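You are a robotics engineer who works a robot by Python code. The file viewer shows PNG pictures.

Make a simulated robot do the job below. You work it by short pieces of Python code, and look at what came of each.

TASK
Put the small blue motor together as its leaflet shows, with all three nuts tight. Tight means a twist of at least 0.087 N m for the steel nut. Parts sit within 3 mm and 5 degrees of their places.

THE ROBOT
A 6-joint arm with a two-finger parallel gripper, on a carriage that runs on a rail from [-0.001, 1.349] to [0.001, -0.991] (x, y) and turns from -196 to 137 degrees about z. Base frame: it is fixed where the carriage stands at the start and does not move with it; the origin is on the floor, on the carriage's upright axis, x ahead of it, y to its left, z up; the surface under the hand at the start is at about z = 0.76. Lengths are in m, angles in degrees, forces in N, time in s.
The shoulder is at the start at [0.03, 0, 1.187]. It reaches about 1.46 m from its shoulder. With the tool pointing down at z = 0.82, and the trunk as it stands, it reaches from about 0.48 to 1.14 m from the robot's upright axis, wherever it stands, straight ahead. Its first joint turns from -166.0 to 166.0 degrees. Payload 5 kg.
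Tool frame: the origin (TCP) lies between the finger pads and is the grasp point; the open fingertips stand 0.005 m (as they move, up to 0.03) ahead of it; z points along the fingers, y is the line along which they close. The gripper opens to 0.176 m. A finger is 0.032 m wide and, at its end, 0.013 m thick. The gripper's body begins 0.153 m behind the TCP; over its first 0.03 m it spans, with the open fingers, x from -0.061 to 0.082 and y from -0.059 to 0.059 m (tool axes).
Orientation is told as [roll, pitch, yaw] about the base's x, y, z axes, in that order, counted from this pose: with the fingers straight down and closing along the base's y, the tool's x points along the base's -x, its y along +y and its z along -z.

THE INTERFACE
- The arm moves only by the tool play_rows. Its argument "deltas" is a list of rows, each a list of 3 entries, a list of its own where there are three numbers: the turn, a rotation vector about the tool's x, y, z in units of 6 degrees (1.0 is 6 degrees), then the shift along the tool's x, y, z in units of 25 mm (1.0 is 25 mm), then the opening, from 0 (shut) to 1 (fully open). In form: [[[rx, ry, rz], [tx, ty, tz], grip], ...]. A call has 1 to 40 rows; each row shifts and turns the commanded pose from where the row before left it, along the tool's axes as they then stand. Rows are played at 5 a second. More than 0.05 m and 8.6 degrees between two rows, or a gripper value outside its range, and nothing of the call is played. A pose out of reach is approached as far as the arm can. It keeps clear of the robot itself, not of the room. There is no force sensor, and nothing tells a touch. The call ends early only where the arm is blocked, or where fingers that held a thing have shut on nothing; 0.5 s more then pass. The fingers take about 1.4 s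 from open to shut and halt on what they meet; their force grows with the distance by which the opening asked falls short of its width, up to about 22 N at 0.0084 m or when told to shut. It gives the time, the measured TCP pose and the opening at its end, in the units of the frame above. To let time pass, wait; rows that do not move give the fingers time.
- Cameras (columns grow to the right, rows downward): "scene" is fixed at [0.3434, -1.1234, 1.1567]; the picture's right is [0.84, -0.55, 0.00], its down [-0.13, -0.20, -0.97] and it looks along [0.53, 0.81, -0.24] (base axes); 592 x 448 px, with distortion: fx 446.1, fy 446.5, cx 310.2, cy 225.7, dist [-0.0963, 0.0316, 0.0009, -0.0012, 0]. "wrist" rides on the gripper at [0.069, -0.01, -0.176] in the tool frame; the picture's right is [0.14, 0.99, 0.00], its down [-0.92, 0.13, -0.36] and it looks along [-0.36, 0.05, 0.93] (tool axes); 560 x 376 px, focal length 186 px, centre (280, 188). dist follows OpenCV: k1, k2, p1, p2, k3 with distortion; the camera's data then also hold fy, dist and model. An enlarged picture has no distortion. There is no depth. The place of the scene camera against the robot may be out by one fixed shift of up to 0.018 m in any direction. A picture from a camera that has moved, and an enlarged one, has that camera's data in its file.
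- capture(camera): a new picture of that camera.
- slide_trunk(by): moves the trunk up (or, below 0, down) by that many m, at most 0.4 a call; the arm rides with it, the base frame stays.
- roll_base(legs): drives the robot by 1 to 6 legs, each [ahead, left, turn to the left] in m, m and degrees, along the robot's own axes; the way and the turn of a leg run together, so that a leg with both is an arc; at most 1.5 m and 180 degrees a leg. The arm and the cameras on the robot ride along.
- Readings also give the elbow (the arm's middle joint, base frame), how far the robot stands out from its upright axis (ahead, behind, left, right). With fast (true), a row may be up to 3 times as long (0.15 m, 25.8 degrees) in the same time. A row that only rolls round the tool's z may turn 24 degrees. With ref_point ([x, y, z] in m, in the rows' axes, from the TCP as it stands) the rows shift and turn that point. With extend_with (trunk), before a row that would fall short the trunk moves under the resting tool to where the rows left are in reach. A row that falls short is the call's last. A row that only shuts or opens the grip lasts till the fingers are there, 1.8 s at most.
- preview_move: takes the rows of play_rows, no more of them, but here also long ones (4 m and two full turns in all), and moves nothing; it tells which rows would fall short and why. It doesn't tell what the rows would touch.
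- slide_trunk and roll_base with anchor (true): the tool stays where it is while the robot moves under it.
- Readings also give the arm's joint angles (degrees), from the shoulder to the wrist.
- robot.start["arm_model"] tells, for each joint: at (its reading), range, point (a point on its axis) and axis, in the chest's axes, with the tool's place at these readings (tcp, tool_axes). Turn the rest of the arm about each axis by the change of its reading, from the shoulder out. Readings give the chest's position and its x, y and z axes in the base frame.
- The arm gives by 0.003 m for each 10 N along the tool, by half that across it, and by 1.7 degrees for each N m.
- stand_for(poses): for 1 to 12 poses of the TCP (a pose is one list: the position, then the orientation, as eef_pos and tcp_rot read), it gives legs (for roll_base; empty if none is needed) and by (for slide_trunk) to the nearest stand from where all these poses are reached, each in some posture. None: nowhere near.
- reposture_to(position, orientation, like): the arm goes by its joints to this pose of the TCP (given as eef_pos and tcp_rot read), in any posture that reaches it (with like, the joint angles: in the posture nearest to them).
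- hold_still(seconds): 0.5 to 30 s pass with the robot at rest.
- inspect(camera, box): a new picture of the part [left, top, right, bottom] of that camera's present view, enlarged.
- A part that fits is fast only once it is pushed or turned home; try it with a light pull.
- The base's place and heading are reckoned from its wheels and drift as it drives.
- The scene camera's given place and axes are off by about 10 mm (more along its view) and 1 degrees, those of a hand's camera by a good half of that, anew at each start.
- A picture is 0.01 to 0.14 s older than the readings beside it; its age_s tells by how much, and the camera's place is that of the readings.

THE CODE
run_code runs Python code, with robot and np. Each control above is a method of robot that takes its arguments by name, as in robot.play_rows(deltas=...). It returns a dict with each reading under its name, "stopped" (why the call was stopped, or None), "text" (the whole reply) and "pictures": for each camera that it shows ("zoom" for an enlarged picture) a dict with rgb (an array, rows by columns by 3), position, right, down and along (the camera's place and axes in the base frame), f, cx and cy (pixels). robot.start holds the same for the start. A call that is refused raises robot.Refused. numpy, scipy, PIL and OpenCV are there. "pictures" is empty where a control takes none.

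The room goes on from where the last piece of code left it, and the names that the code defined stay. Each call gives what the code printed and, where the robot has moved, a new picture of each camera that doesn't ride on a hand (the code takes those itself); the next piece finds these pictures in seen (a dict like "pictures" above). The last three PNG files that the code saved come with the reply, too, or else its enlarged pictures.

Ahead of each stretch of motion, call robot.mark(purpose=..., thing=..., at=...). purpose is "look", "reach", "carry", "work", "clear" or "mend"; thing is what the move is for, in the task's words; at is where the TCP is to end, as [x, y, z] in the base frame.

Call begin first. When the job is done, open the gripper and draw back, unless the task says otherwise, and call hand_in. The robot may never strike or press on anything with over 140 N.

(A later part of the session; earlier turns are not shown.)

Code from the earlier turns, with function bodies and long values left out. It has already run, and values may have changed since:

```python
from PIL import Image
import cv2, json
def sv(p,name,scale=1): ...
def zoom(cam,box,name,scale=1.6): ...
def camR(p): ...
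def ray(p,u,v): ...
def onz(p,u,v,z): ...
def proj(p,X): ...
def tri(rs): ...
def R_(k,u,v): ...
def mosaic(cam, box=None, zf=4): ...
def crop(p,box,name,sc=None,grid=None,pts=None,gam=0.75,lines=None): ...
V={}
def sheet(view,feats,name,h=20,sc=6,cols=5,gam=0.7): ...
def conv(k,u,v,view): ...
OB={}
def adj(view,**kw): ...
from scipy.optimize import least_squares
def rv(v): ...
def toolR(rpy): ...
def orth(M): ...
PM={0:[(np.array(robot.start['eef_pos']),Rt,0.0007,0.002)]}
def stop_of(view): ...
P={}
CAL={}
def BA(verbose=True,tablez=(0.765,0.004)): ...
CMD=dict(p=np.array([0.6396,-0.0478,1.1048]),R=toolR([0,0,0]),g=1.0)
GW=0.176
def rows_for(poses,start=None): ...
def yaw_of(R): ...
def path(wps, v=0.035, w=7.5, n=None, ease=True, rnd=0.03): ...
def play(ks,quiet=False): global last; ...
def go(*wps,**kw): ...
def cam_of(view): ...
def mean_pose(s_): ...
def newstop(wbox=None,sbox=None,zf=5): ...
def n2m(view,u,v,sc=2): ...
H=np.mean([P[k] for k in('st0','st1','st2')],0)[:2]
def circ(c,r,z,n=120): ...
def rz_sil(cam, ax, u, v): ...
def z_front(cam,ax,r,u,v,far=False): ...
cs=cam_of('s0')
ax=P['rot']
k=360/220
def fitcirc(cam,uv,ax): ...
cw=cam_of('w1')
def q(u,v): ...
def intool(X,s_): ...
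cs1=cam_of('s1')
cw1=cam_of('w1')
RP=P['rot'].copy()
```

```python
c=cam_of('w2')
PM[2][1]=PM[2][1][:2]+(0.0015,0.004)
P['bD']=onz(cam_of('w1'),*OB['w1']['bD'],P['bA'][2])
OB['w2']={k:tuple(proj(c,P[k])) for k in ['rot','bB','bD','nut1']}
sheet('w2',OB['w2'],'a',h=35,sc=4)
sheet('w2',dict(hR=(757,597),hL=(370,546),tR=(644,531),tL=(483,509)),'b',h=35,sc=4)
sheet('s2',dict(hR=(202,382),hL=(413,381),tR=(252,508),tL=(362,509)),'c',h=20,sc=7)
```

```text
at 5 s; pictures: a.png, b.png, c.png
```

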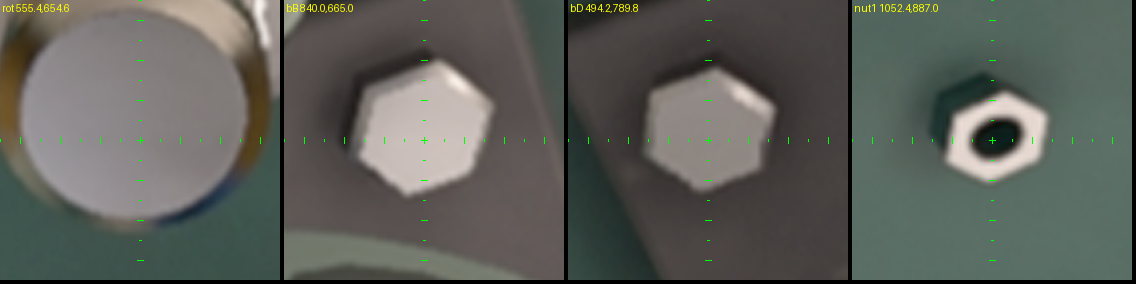

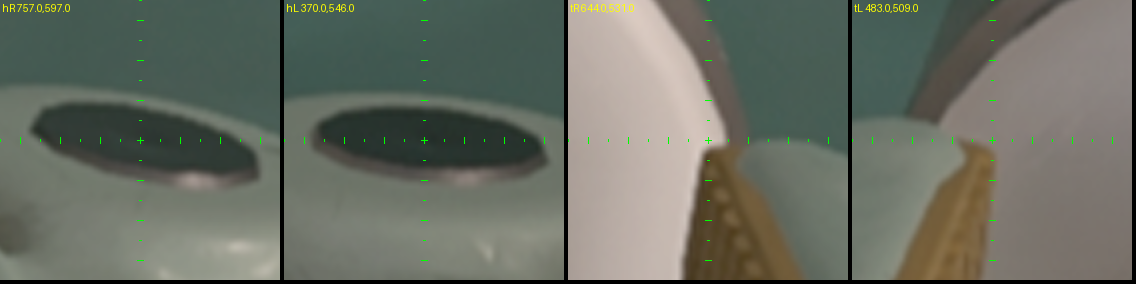

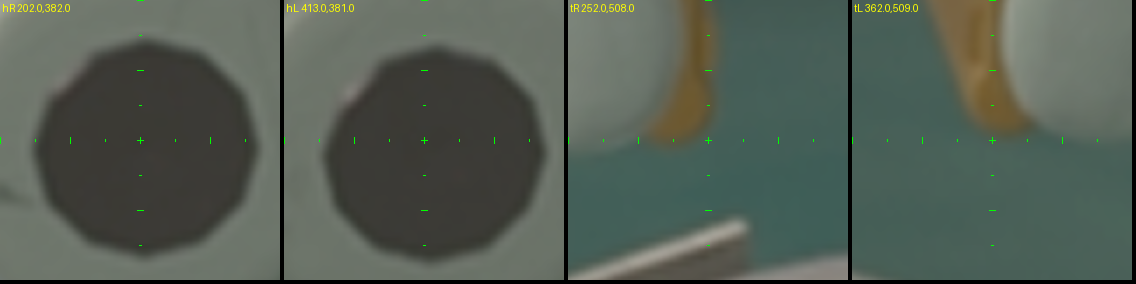

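```python
adj('w2',rot=(-1.5,-6.5),bB=(.3,-2.3),bD=(.5,-2),nut1=(1,-.6))
OB['w2'].update(hR2=(757.5,597),hL2=(371.5,545.7)); OB['s2']=dict(hR2=(202.8,383.3),hL2=(414.4,383))
OB['w1'].update(hR1=(1091,801),hL1=(636.5,740.3)); OB['s1']=dict(hR1=(184,672.8),hL1=(371.7,681.7))
BA(tablez=(0.765,0.006))
print(intool(P['rot'],2)); 
for k in('hR1','hL1','hR2','hL2'): print(k,intool(P[k],int(k[-1])))
for a,b in [((253,508.5),(643.5,532)),((359,508.5),(484,510))]:
    X,e=tri([ray(cam_of('s2'),*a),ray(cam_of('w2'),*b)]); print(intool(X,2),e)
for s_ in PM: print(s_,CAL['pose'][s_][0],yaw_of(CAL['pose'][s_][1]))
```

```text
cost 13.684130549966596 wrist [ 0.0935 -0.2552 -0.0631] [ 0.0673 -0.0097 -0.1809] sd [0.1063 0.0858 0.0903] [0.0005 0.0004 0.0012]
scene [-0.6816  0.0128 -0.6424] [ 0.009   0.0032 -0.0119] [0.002  0.0017 0.002 ] fd [0.0011 0.0003 0.0001]
hub [0.7196 0.0564 0.7811] [0.0008 0.0009 0.0014]
ear1 [0.6733 0.0212 0.7711] [0.0008 0.0009 0.0013]
ear2 [0.7732 0.034  0.7711] [0.0008 0.0009 0.0014]
ear3 [0.7122 0.1138 0.7711] [0.0009 0.001  0.0014]
brg [0.812  0.1755 0.7691] [0.0011 0.0013 0.0015]
nut1 [ 0.6526 -0.2389  0.7627] [0.0006 0.0006 0.0013]
bA [ 0.7134 -0.2147  0.7712] [0.0006 0.0006 0.0013]
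bB [ 0.7138 -0.3867  0.7711] [0.0006 0.0006 0.0013]
fan [ 0.9364 -0.2017  0.7927] [0.0009 0.0008 0.0015]
rot [ 0.7923 -0.5015  0.948 ] [0.0006 0.0006 0.0013]
st0 [ 0.8478 -0.3007  0.943 ] [0.0005 0.0006 0.0012]
cov [ 1.0585 -0.0013  0.8379] [0.0013 0.0012 0.0016]
bC [ 0.8652 -0.2135  0.7712] [0.0008 0.0008 0.0013]
TLc [0.9709 0.3905 0.7431] [0.0024 0.0033 0.0026]
st1 [ 0.7608 -0.25    0.943 ] [0.0005 0.0005 0.0012]
st2 [ 0.7611 -0.3506  0.943 ] [0.0005 0.0005 0.0012]
nut2 [ 0.8064 -0.4364  0.7626] [0.0006 0.0006 0.0013]
nut3 [ 0.9677 -0.39    0.7626] [0.0008 0.0007 0.0013]
bD [ 0.8662 -0.3862  0.7712] [0.0006 0.0006 0.0013]
hR1 [ 0.737  -0.2562  1.0742] [0.0005 0.0006 0.0012]
hL1 [ 0.7862 -0.3264  1.0739] [0.0005 0.0005 0.0013]
hR2 [ 0.7521 -0.4978  0.9513] [0.0005 0.0006 0.0013]
hL2 [ 0.8154 -0.5343  0.9512] [0.0006 0.0006 0.0013]
stop 0 [-0.0001  0.     -0.0001] [-0.0461 -0.0357 -0.0615]
stop 1 [-0.0003 -0.      0.0005] [0.0732 0.0337 0.0251]
stop 2 [0.0001 0.0001 0.0001] [-0.0936 -0.0342  0.0392]
{('s0', 'fan'): [-1.3, 0.7]}
[ 0.0002 -0.0004 -0.0106]
hR1 [ 0.0174  0.0425 -0.0145]
hL1 [ 0.0174 -0.0432 -0.0142]
hR2 [ 0.0171  0.0362 -0.0139]
hL2 [ 0.0171 -0.0368 -0.0138]
[0.0156 0.0185 0.0316] [np.float64(0.00027480044350683267), np.float64(0.000274800443506778)]
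[ 0.0156 -0.0189  0.0319] [np.float64(4.204361438020027e-05), np.float64(4.204361438005597e-05)]
0 [ 0.6386 -0.0481  1.1049] [-0.0461 -0.0356  0.0385]
1 [ 0.7756 -0.281   1.0597] [ 0.0793 -0.1144 35.0249]
2 [ 0.7921 -0.5011  0.9374] [ 0.0236 -0.0361 60.0393]
at 5 s; pictures: none, as the robot has not moved
```

```python
def grip(g,n=1):
    k=np.r_[CMD['p'],CMD['rpy'],g/GW]; return play([k]*n)
grip(0)
def snap(wbox=None,sbox=None,zf=5):
    n=newstop(wbox,sbox,zf); PM[n][1]=PM[n][1][:2]+(0.0015,0.004); return n
n=snap([230,130,340,205],[285,200,365,335])
def show(view,name,**kw):
    p=V[view]; h,w=p['rgb'].shape[:2]; kw.setdefault('grid',50); crop(p,kw.pop('box',[0,0,w,h]),name,**kw)
show(f'w{n}','a'); show(f's{n}','b')
```

```text
t 5.9 cmd [ 0.7924 -0.5007  0.937 ] [ 0.  0. 60.] err mm [-0.4 -0.4  0.7] rot [0.2, -0.1, 60.0] gap 0.0142 stopped None
stop 3 cmd [ 0.7924 -0.5007  0.937 ] read [0.792, -0.5011, 0.9377] [0.2, -0.1, 60.0] via cam [ 0.792  -0.5024  0.9388] [ 0.1221  0.0149 60.1133]
at 6 s; pictures: scene, a.png, b.png
```

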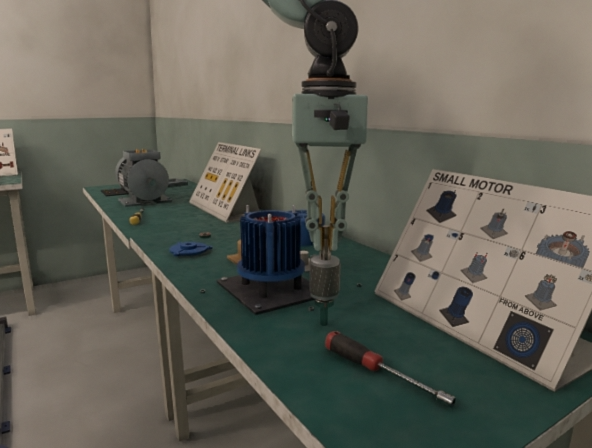

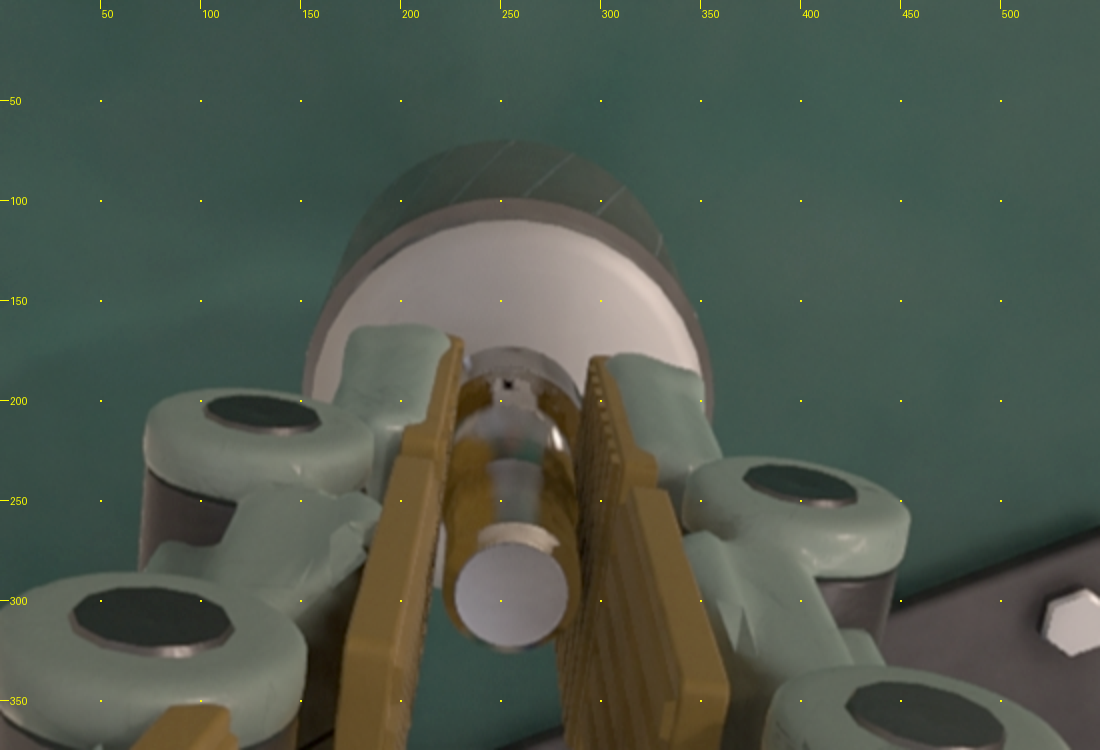

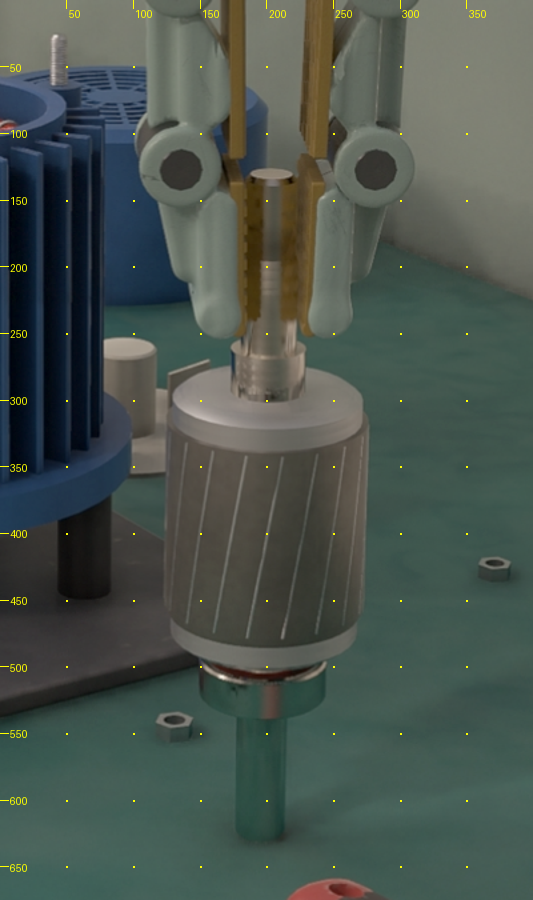

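```python
H=np.mean([P[k] for k in('st0','st1','st2')],0)[:2]; print(H)
robot.mark(purpose='carry',thing='rotor',at=[H[0],H[1],0.95])
go(([RP[0],RP[1],1.15],60,0),([H[0],H[1]+0.0004,1.15],60,0),([H[0],H[1]+0.0004,1.125],60,0),v=0.025,rnd=0.07)
n=snap([190,90,370,260],[215,110,325,240])
show(f'w{n}','a'); show(f's{n}','b')
```

```text
[ 0.7899 -0.3004]
t 7.5 cmd [ 0.7899 -0.3     1.125 ] [ 0.  0. 60.] err mm [   4.7 -200.5  -84.7] rot [0.0, 0.0, 59.9] gap 0.0001 stopped stopped in row 6: the held thing left the tool; the commanded pose is now the measured one
t: 7.5
eef_pos: [0.7946, -0.5005, 1.0403]
tcp_rot: [0.0, 0.0, 59.9]
finger_gap: 0.0001
joint angles: [33.2, 46.2, 0.0, 78.4, 0.0, 55.4, -93.2]
elbow: [0.449, -0.2721, 1.6043]
joints allow a turn about the tool's z of: [260.0, -80.0]
trunk travel left (down, up): [-0.154, 0.196]
robot x, y, heading: [0.0003, 0.001, -0.1]
stands out: [0.865, 0.247, 1.579, 1.221]
chest position: [0.0012, -0.0015, 1.187]
chest axes: [[1.0, 0.0, -0.0003], [0.0, 1.0, 0.0001], [0.0003, -0.0001, 1.0]]
stopped in row 6: the held thing left the tool; the commanded pose is now the measured one
stop 4 cmd [ 0.7899 -0.3     1.125 ] read [0.7946, -0.5005, 1.0403] [0.0, 0.0, 59.9] via cam [ 0.7926 -0.501   1.0439] [-0.0712  0.0545 60.0024]
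at 8 s; pictures: scene, a.png, b.png
```

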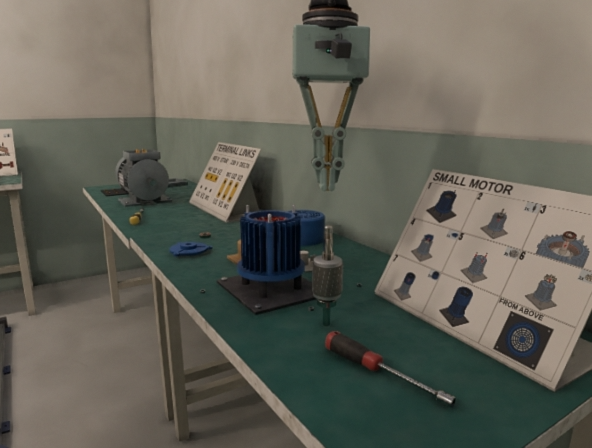

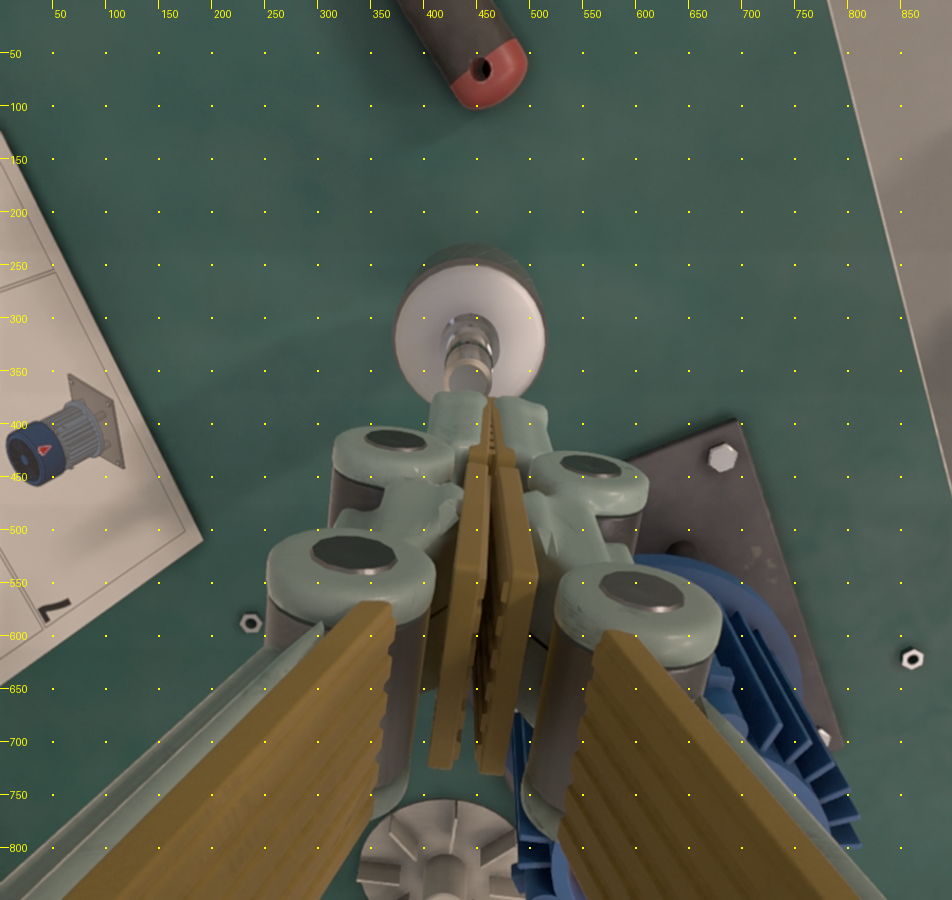

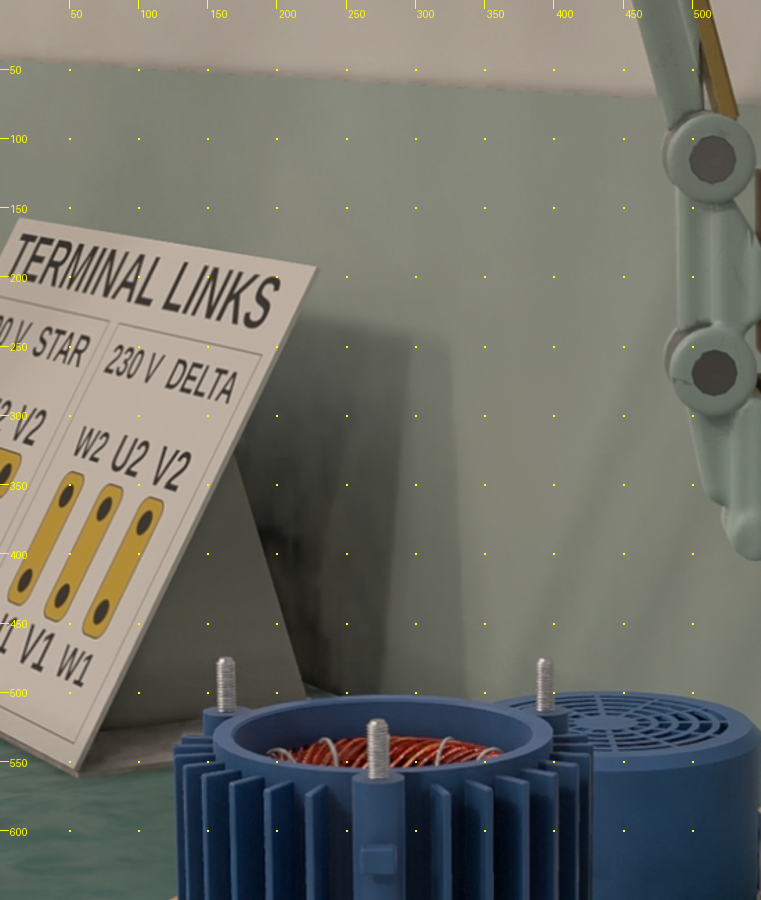

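```python
def resync():
    CMD.update(p=np.array(last['eef_pos']),R=toolR(last['tcp_rot']),rpy=np.array(last['tcp_rot'],float))
resync(); PM.pop(4); PM.pop(3)
r=robot.capture(camera='wrist'); print({k:v for k,v in r.items() if k!='pictures'})
n=snap([190,90,370,260],[285,150,365,335])
cs=cam_of(f's{n}'); RP=P['rot']
L=[proj(cs,circ(RP,r_,z_)) for r_,z_ in[(.007,.758),(.0175,.801),(.027,.825),(.025,.8858),(.0055,.948)]]
show(f's{n}','a',lines=L); show(f'w{n}','b',box=[350,200,600,420],grid=20)
```

```text
{'stopped': None, 'text': 'taken', 'taken': ''}
stop 5 cmd [ 0.7946 -0.5005  1.0403] read [0.7946, -0.5005, 1.0403] [0.0, 0.0, 59.9] via cam [ 0.7926 -0.501   1.0439] [-0.0712  0.0545 60.0024]
at 8 s; pictures: a.png, b.png
```

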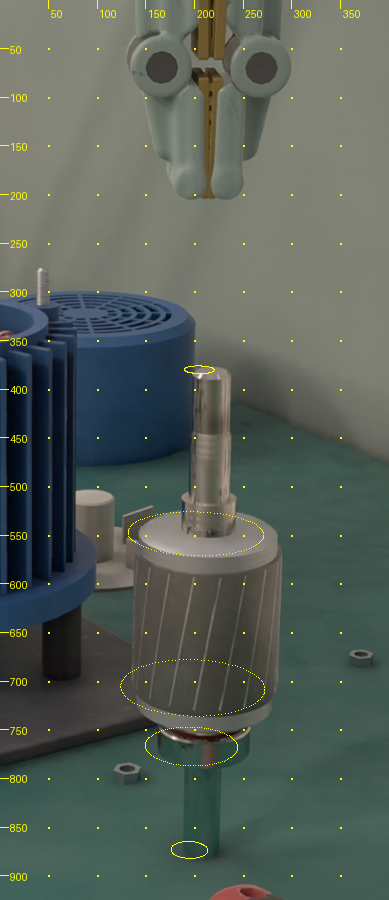

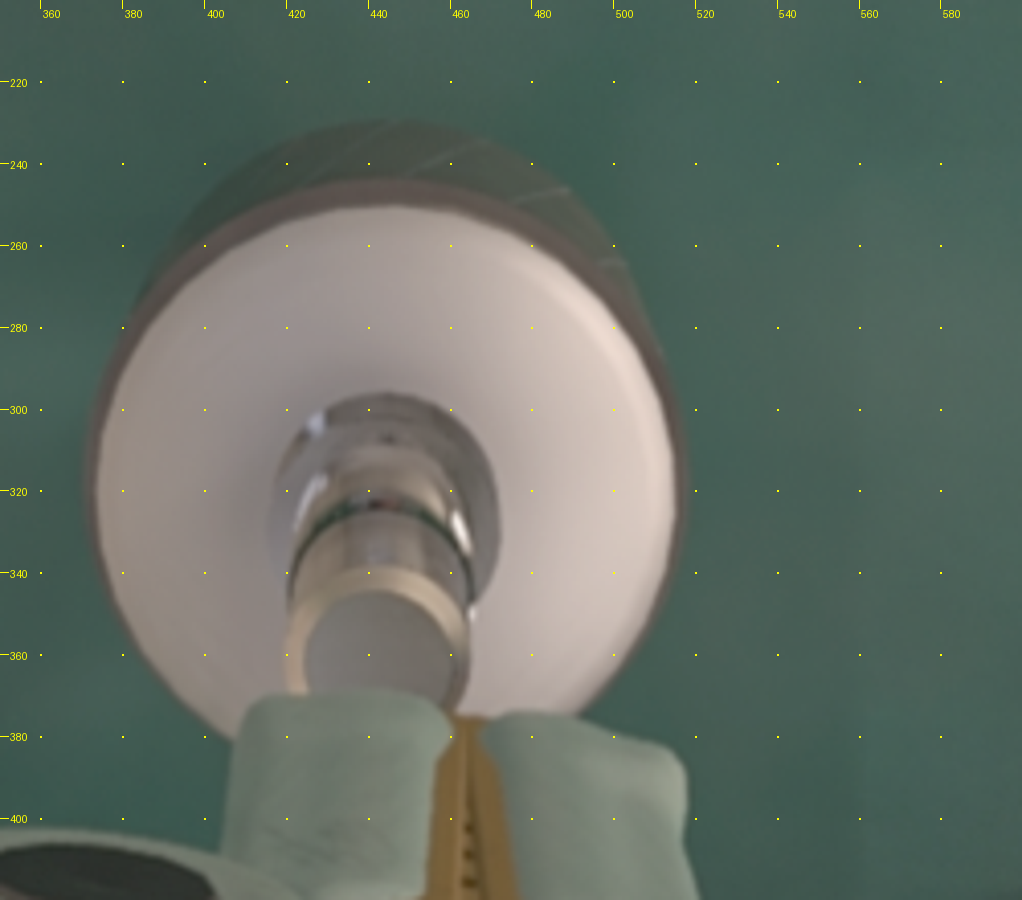

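```python
c=cam_of('w5')
OB['w5']={k:tuple(proj(c,P[k])) for k in ['bB','nut3','nut1']}
OB['w5'].update(hR5=(558,439),hL5=(374,415),rot5=(442.5,362))
OB['s5']=dict(hR5=(158.5,68.5),hL5=(268,68.5),rot5=(217.5,380.5))
sheet('w5',OB['w5'],'a',h=35,sc=4,cols=3); sheet('s5',OB['s5'],'b',h=22,sc=7)
```

```text
at 8 s; pictures: a.png, b.png
```

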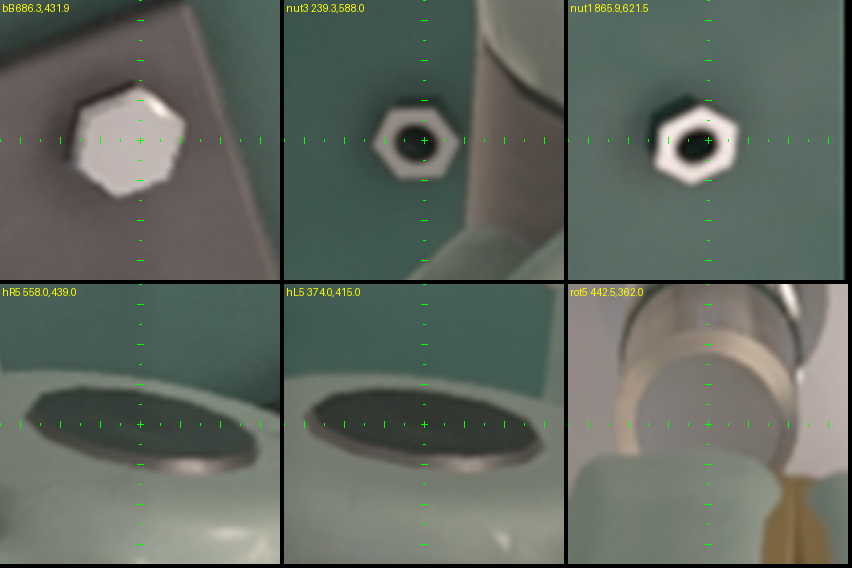

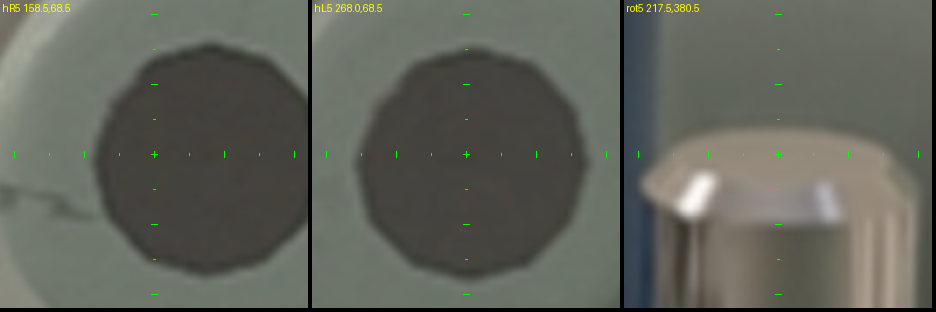

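```python
adj('w5',bB=(-2.4,.8),nut3=(-2.1,.7),nut1=(-2.9,1.3),hR5=(.5,0),hL5=(.5,0))
adj('s5',hR5=(7.8,.7),hL5=(.8,1.2),rot5=(.2,.3))
PM[5]=[(PM[5][0][0],PM[5][0][1],0.005,0.004)]
BA(False,tablez=(0.765,0.006))
print(CAL['pose'][5][0],yaw_of(CAL['pose'][5][1]),P['rot5'],P['rot'],intool(P['hR5'],5),intool(P['hL5'],5))
X,e=tri([ray(cam_of('s5'),214,204),ray(cam_of('w5'),464,375)]); print(intool(X,5),e)
```

```text
[ 0.7934 -0.5005  1.0411] [ 0.0055  0.0562 59.9813] [ 0.7955 -0.5047  0.948 ] [ 0.7923 -0.5015  0.9479] [ 0.0172  0.0168 -0.0175] [ 0.0172 -0.0173 -0.0175]
[ 0.0155 -0.0001  0.028 ] [np.float64(4.170390197378837e-05), np.float64(4.1703901973794824e-05)]
at 8 s; pictures: none, as the robot has not moved
```

```python
CMD.update(p=np.array([0.7936,-0.5003,1.041]),rpy=np.array([0,0,60.]),R=toolR([0,0,60]))
RP=P['rot5'].copy()
robot.mark(purpose='mend',thing='rotor',at=[RP[0],RP[1],0.935])
go(([RP[0],RP[1],1.005],60,0.04),([RP[0],RP[1],0.935],60,0.036),v=0.02)
n=snap([230,130,340,205],[285,200,365,335])
cs=cam_of(f's{n}'); cw=cam_of(f'w{n}')
show(f'w{n}','a',lines=[proj(cw,circ(RP,.0055,.948))]); show(f's{n}','b')
```

```text
t 9.5 cmd [ 0.7955 -0.5047  0.935 ] [ 0.  0. 60.] err mm [-0.5 -1.2 -0.8] rot [0.1, 0.1, 60.1] gap 0.0358 stopped None
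stop 6 cmd [ 0.7955 -0.5047  0.935 ] read [0.795, -0.5059, 0.9342] [0.1, 0.1, 60.1] via cam [ 0.7942 -0.5061  0.9368] [-0.1078 -0.0626 60.0844]
at 9 s; pictures: scene, a.png, b.png
```

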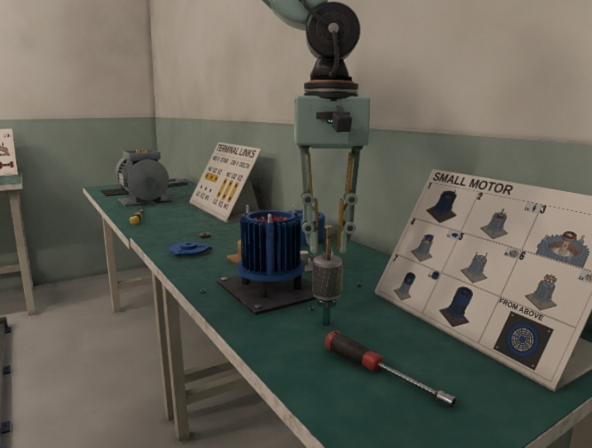

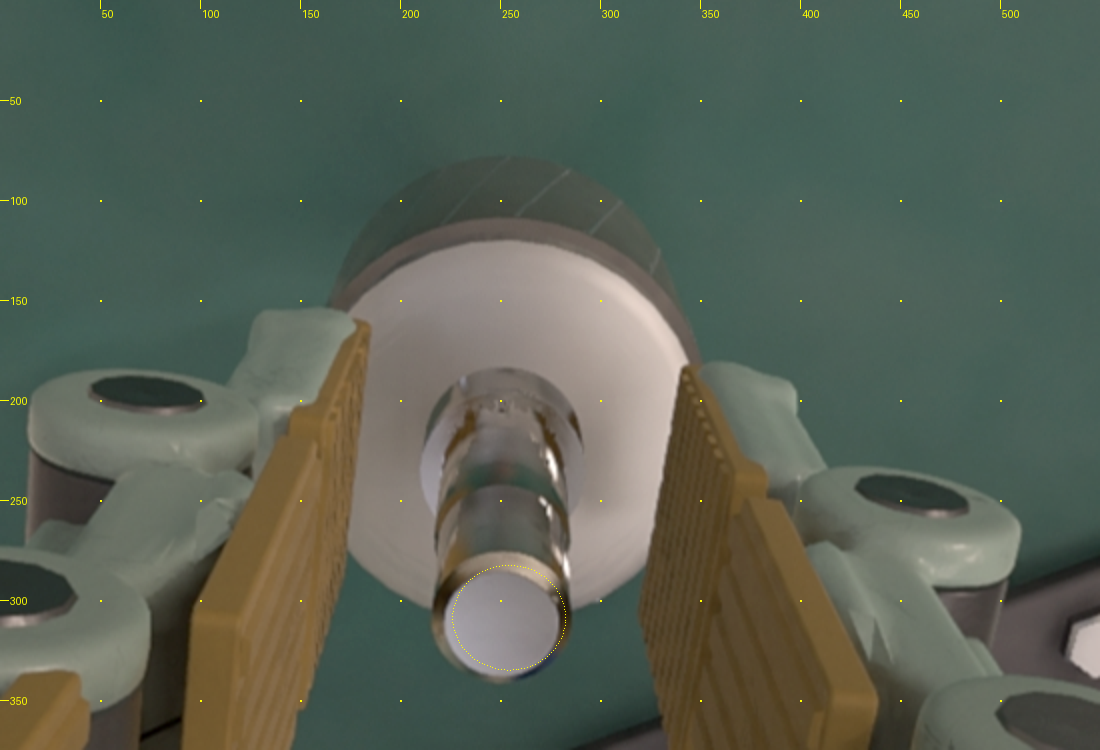

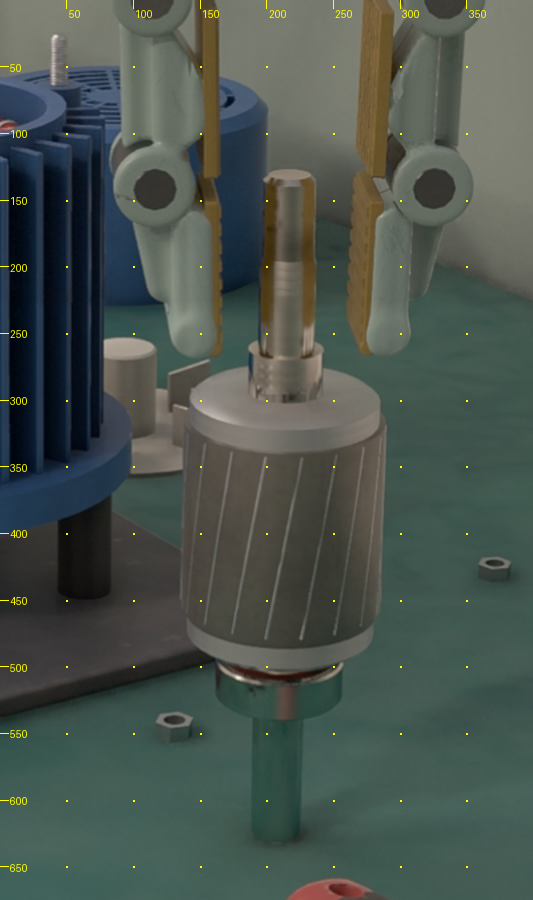

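```python
grip(0,5)
n1=snap([230,130,340,205],[285,200,365,335])
go((CMD['p']+[0,0,0.012],60,0),n=8)
n2=snap([230,130,340,205],[285,200,365,335])
def shift(va,vb,box,sr=80):
    l,t,r_,b=box; A=cv2.cvtColor(V[va]['rgb'],cv2.COLOR_RGB2GRAY).astype(np.float32); B=cv2.cvtColor(V[vb]['rgb'],cv2.COLOR_RGB2GRAY).astype(np.float32)
    Bp=cv2.copyMakeBorder(B,sr,sr,sr,sr,cv2.BORDER_REPLICATE)
    m=cv2.matchTemplate(Bp[t:b+2*sr,l:r_+2*sr],A[t:b,l:r_],cv2.TM_CCOEFF_NORMED); y,x=np.unravel_index(m.argmax(),m.shape)
    y=int(np.clip(y,1,m.shape[0]-2)); x=int(np.clip(x,1,m.shape[1]-2))
    f=lambda a,b,c:(a-c)/(2*(a-2*b+c))
    return np.array([x-sr+f(*m[y,x-1:x+2]),y-sr+f(*m[y-1:y+2,x]),m.max()])
print('finger',shift(f's{n1}',f's{n2}',[128,110,172,160]),'rotor',shift(f's{n1}',f's{n2}',[150,400,280,545]))
def side(ims,name):
    W=sum(i.width for i in ims); o=Image.new('RGB',(W,max(i.height for i in ims))); x=0
    for i in ims: o.paste(i,(x,0)); x+=i.width
    o.save(name+'.png')
side([crop(V[f's{k}'],[0,0,400,675],None,grid=50) for k in(n1,n2)],'a')
```

```text
t 11.0 cmd [ 0.7955 -0.5047  0.935 ] [ 0.  0. 60.] err mm [-0.4 -1.1 -0.9] rot [0.1, 0.1, 60.1] gap 0.0143 stopped None
stop 7 cmd [ 0.7955 -0.5047  0.935 ] read [0.7951, -0.5058, 0.9341] [0.1, 0.1, 60.1] via cam [ 0.7942 -0.5061  0.9367] [-0.1045 -0.065  60.09  ]
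t 12.9 cmd [ 0.7955 -0.5047  0.947 ] [ 0.  0. 60.] err mm [ 0.8  0.  -3.2] rot [0.1, 0.1, 60.1] gap 0.0143 stopped None
stop 8 cmd [ 0.7955 -0.5047  0.947 ] read [0.7963, -0.5047, 0.9438] [0.1, 0.1, 60.1] via cam [ 0.7949 -0.5052  0.9453] [-0.1083  0.0696 60.1364]
finger [  0.3003 -26.4056   0.9874] rotor [-2.0296 -1.1462  0.9336]
at 13 s; pictures: scene, a.png
```

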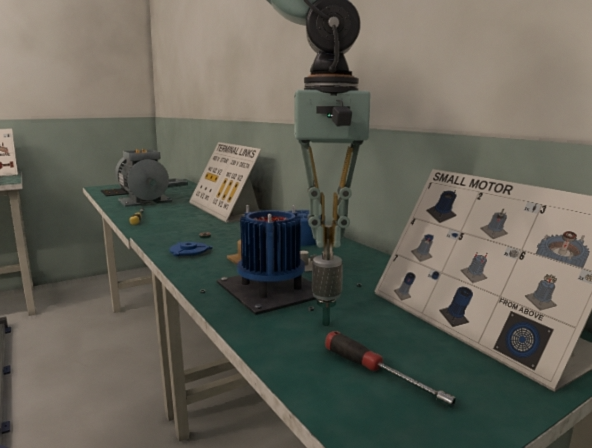

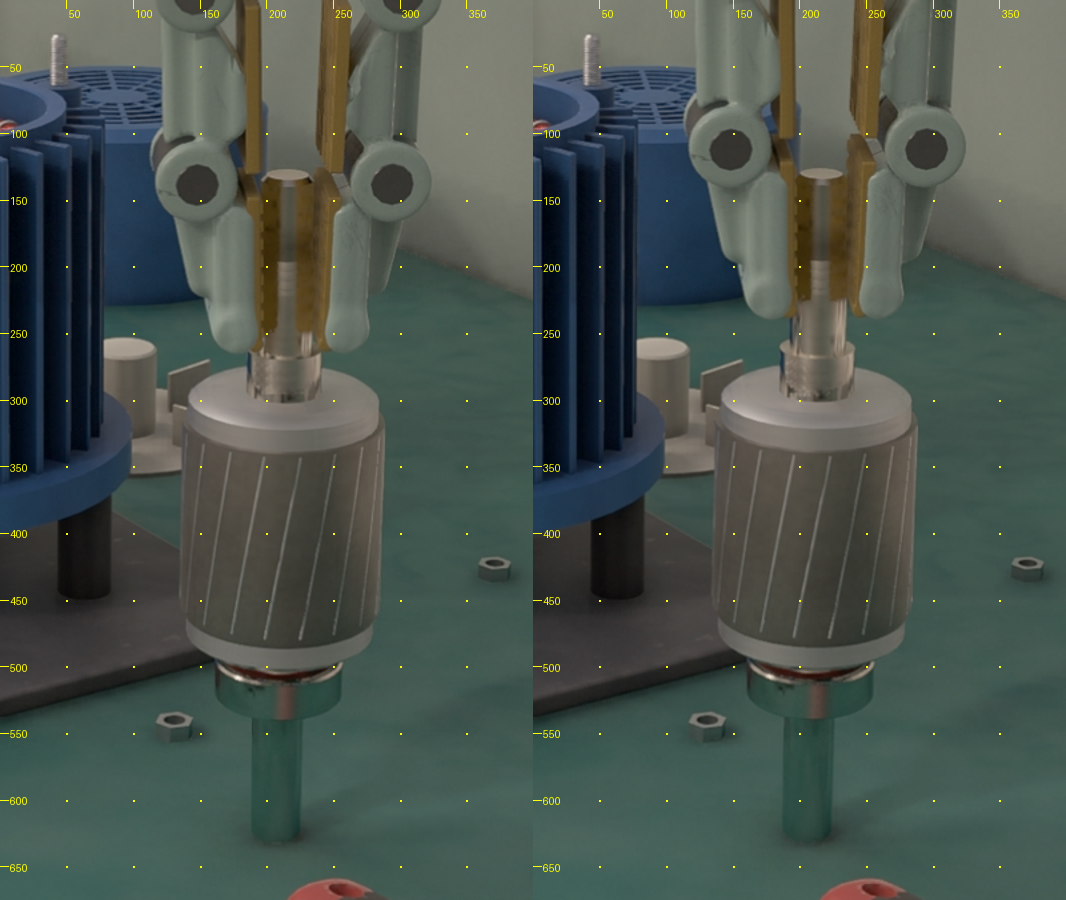

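```python
for k in (6,7,8): PM.pop(k,None)
robot.mark(purpose='mend',thing='rotor',at=[RP[0],RP[1],0.901])
go((CMD['p']-[0,0,0.0025],60,0),n=1)
grip(0.072)
go(([RP[0],RP[1]+0.0004,0.901],60,0.072),v=0.015)
n0=snap(None,[285,200,365,335])
grip(0,5)
n1=snap([210,120,360,215],[285,200,365,335])
go((CMD['p']+[0,0,0.007],60,0),n=6)
n2=snap([210,120,360,215],[285,200,365,335])
print('finger',shift(f's{n1}',f's{n2}',[65,205,120,255]),'rotor',shift(f's{n1}',f's{n2}',[150,470,280,545]))
side([crop(V[f's{k}'],[0,0,400,675],None,grid=50) for k in(n1,n2)],'a')
```

```text
t 13.5 cmd [ 0.7955 -0.5047  0.9445] [ 0.  0. 60.] err mm [-0.1 -0.4 -1.5] rot [0.1, 0.0, 60.1] gap 0.0143 stopped None
t 14.5 cmd [ 0.7955 -0.5047  0.9445] [ 0.  0. 60.] err mm [ 0.9 -0.5  0.5] rot [0.1, 0.2, 60.1] gap 0.0719 stopped None
t 16.0 cmd [ 0.7955 -0.5043  0.901 ] [ 0.  0. 60.] err mm [-0.  -0.7 -0.5] rot [0.1, 0.2, 60.1] gap 0.0719 stopped None
stop 9 cmd [ 0.7955 -0.5043  0.901 ] read [0.7955, -0.505, 0.9005] [0.1, 0.2, 60.1] via cam [ 0.7952 -0.505   0.9024] [-0.0905  0.1213 60.0852]
t 17.5 cmd [ 0.7955 -0.5043  0.901 ] [ 0.  0. 60.] err mm [-0.2 -0.5 -0.4] rot [0.1, 0.2, 60.1] gap 0.0541 stopped None
stop 10 cmd [ 0.7955 -0.5043  0.901 ] read [0.7953, -0.5048, 0.9006] [0.1, 0.2, 60.1] via cam [ 0.795  -0.5048  0.9025] [-0.1165  0.1298 60.0918]
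t 19.6 cmd [ 0.7955 -0.5043  0.908 ] [ 0.  0. 60.] err mm [ 0.3 -0.9  3.1] rot [0.2, 0.1, 60.0] gap 0.0503 stopped None
stop 11 cmd [ 0.7955 -0.5043  0.908 ] read [0.7958, -0.5052, 0.9111] [0.2, 0.1, 60.0] via cam [ 0.7946 -0.5054  0.9139] [ 0.1522 -0.0633 60.1264]
finger [  6.356  -30.0968   0.9887] rotor [-0.1749 -0.0835  0.9906]
at 20 s; pictures: scene, a.png
```

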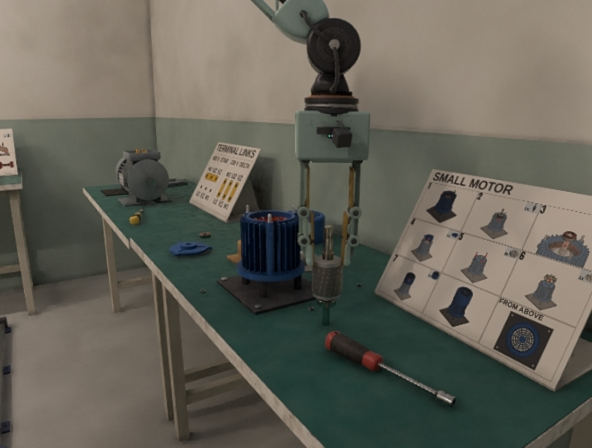

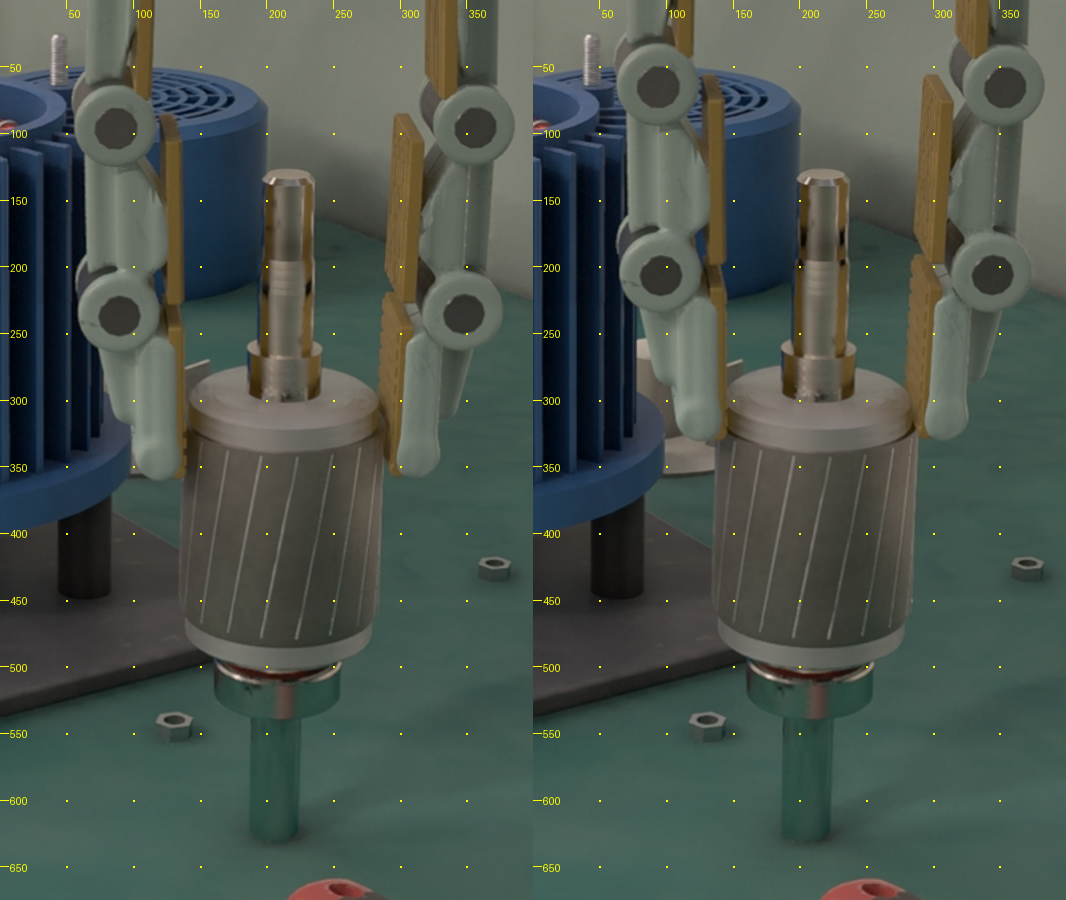

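```python
cs=cam_of('s11')
side([crop(V[f's{k}'],[80,270,350,380],None,grid=10,sc=4.2,gam=.6) for k in(11,)],'a')
side([crop(V[f's{k}'],[80,270,350,380],None,grid=10,sc=4.2,gam=.6) for k in(10,)],'b')
show('w11','c')
print(last['text'])
```

```text
t: 19.6
eef_pos: [0.7958, -0.5052, 0.9111]
tcp_rot: [0.2, 0.1, 60.0]
finger_gap: 0.0503
joint angles: [33.4, 53.4, 0.0, 80.5, -0.1, 46.3, -93.3]
elbow: [0.4892, -0.3008, 1.5351]
joints allow a turn about the tool's z of: [260.0, -80.0]
trunk travel left (down, up): [-0.154, 0.196]
robot x, y, heading: [0.0003, 0.001, -0.1]
stands out: [0.869, 0.247, 1.579, 1.221]
chest position: [0.0006, -0.0012, 1.1871]
chest axes: [[1.0, 0.0, 0.0003], [0.0, 1.0, -0.0002], [-0.0003, 0.0002, 1.0]]
at 20 s; pictures: a.png, b.png, c.png
```

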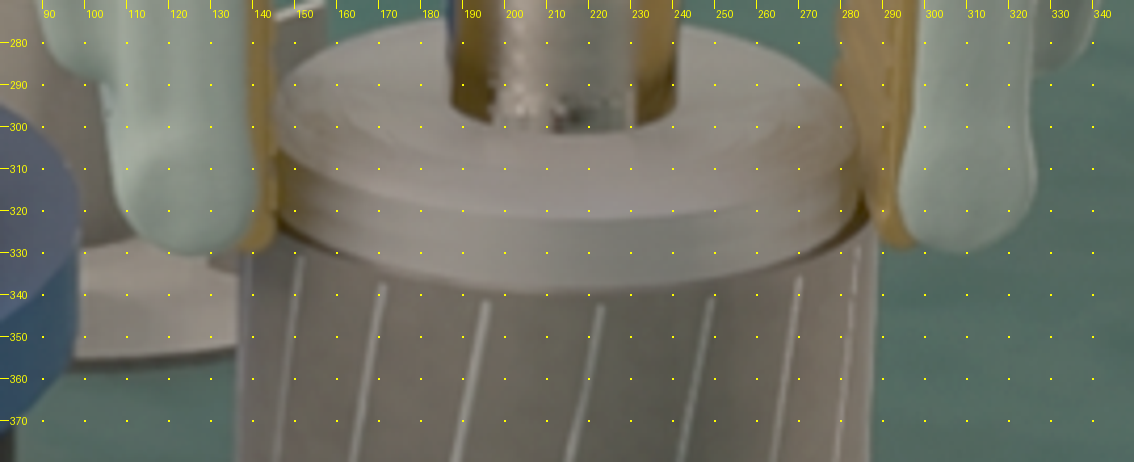

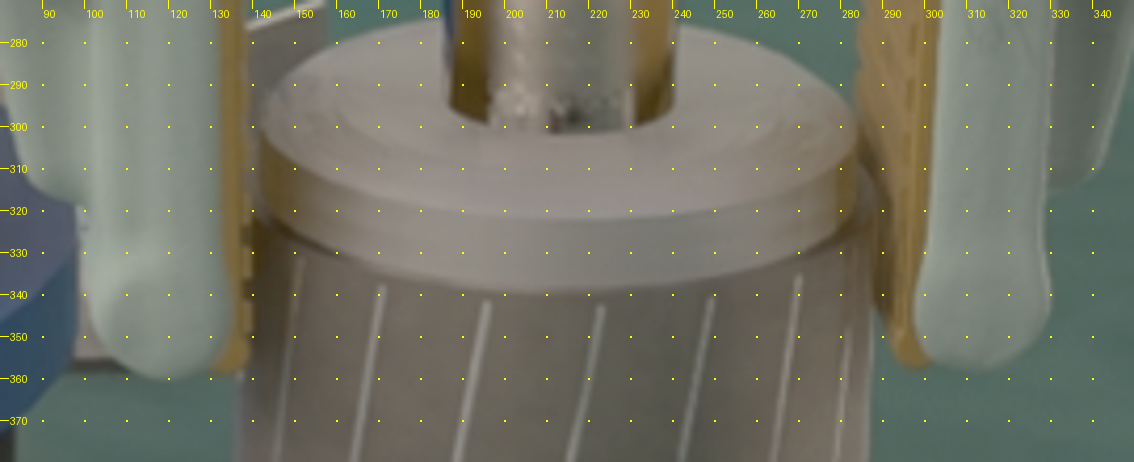

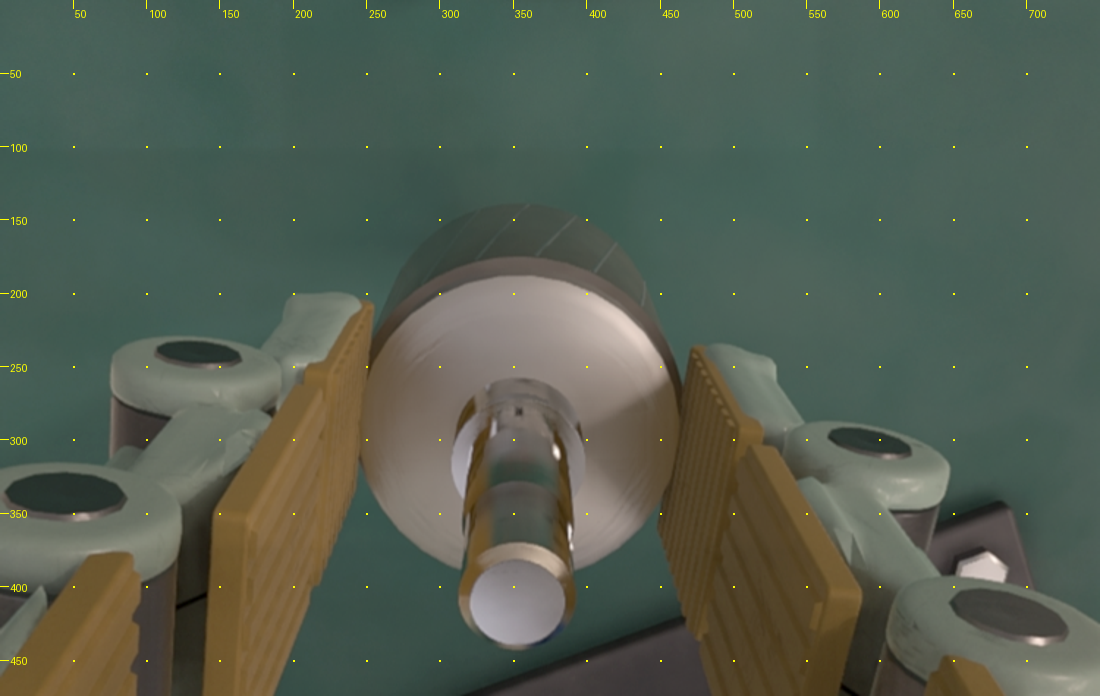

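```python
for k in (9,10,11): PM.pop(k,None)
cw=cam_of('w11') if False else None
RP=RP+np.array([-0.0006,0.0003,0])
def prev(ks): return robot.preview_move(deltas=rows_for([(k[:3],toolR(k[3:6]),k[6]) for k in ks]))['text']
print(toolR([0,-55,20]))
print(prev(path([([RP[0],RP[1],0.9275],[0,-55,20],0.068),([RP[0],RP[1],1.14],None,None),([H[0],H[1],1.14],None,None),([H[0],H[1],0.94],None,None)])))
robot.mark(purpose='mend',thing='rotor',at=[RP[0],RP[1],0.9275])
go((CMD['p']+[0,0,0.0035],60,0.068),n=1)
go(([RP[0],RP[1],0.9275],[0,-55,20],0.068),w=6)
print(last['text'])
n=snap([200,20,360,260],[255,170,365,335])
cw=cam_of(f'w{n}')
show(f'w{n}','a',lines=[proj(cw,circ(RP,r_,z_)) for r_,z_ in[(.007,.758),(.0175,.801),(.027,.825),(.025,.8858),(.0055,.948)]]); show(f's{n}','b')
```

```text
[[-0.539  -0.342   0.7698]
 [-0.1962  0.9397  0.2802]
 [-0.8192  0.     -0.5736]]
every row is in reach
t 20.4 cmd [ 0.7955 -0.5043  0.9115] [ 0.  0. 60.] err mm [-0.5 -0.1  1.5] rot [-0.1, 0.1, 60.0] gap 0.068 stopped None
t 23.7 cmd [ 0.7949 -0.5044  0.9275] [  0. -55.  20.] err mm [ 1.7 -1.7  0.6] rot [-0.2, -55.0, 19.9] gap 0.068 stopped None
t: 23.7
eef_pos: [0.7966, -0.5061, 0.9281]
tcp_rot: [-0.2, -55.0, 19.9]
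finger_gap: 0.068
joint angles: [49.6, 54.2, 0.0, 101.9, 92.5, 50.0, -150.5]
elbow: [0.3894, -0.4241, 1.5292]
joints allow a turn about the tool's z of: [320.0, -20.0]
trunk travel left (down, up): [-0.154, 0.196]
robot x, y, heading: [0.0003, 0.001, -0.1]
stands out: [0.842, 0.247, 1.579, 1.221]
chest position: [0.0008, -0.0013, 1.1871]
chest axes: [[1.0, 0.0, 0.0001], [0.0, 1.0, -0.0001], [-0.0001, 0.0001, 1.0]]
stop 12 cmd [ 0.7949 -0.5044  0.9275] read [0.7966, -0.5061, 0.9281] [-0.2, -55.0, 19.9] via cam [ 0.7926 -0.5059  0.9286] [ -0.3636 -54.9344  19.9905]
at 24 s; pictures: scene, a.png, b.png
```

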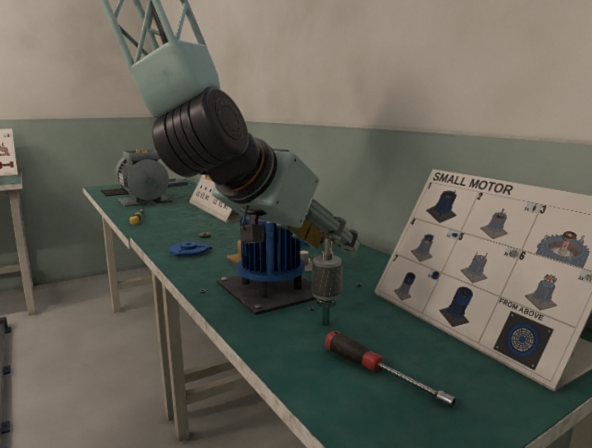

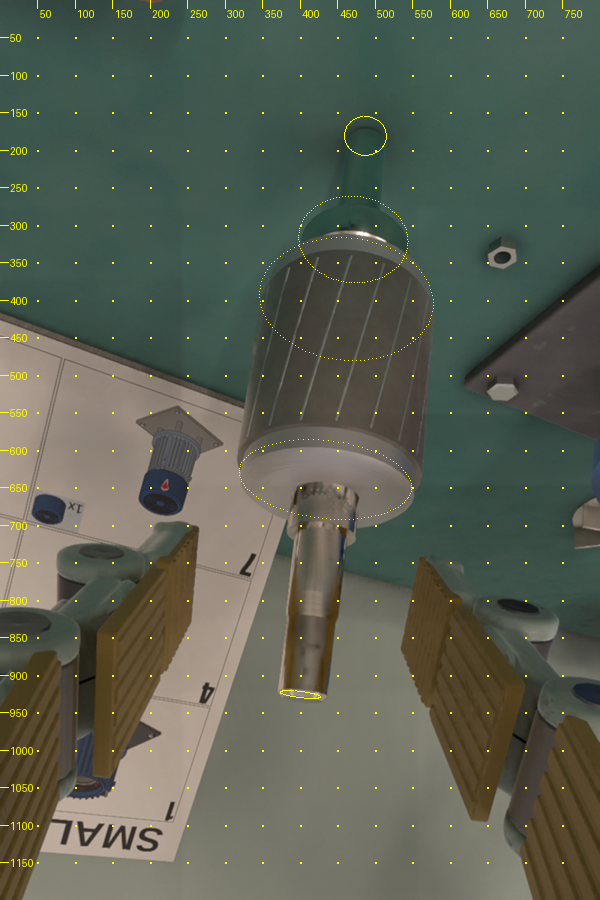

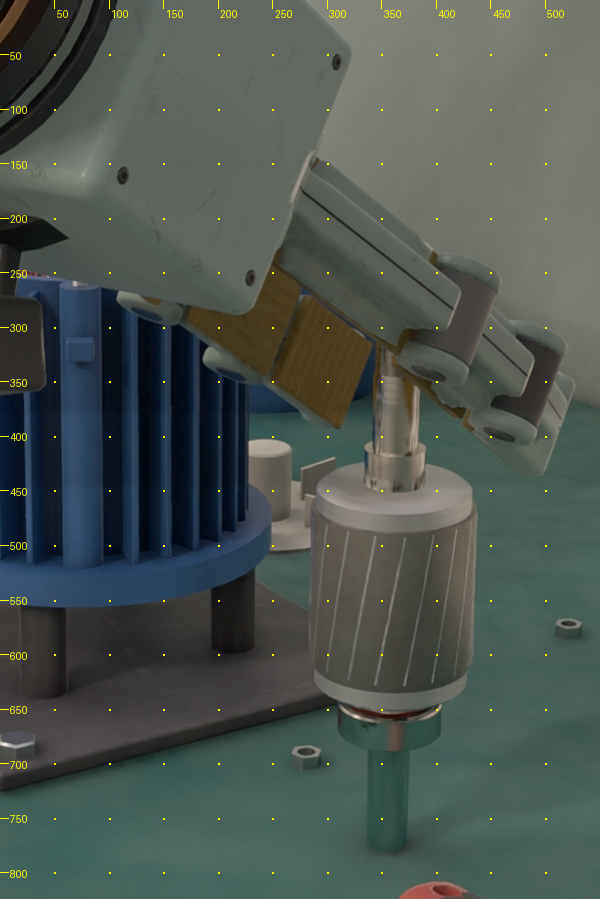

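```python
c=cam_of('w12')
OB['w12']={k:tuple(proj(c,P[k])) for k in ['bD','nut2']}
OB['w12'].update(hR12=(687,808),hL12=(123,736))
OB['s12']=dict(hL12=(467,399),hR12=(207,336))
sheet('w12',dict(OB['w12'],tl=(371,922),tr=(435,930),foot=(485,185)),'a',h=35,sc=4,cols=4); sheet('s12',OB['s12'],'b',h=30,sc=6)
```

```text
at 24 s; pictures: a.png, b.png
```

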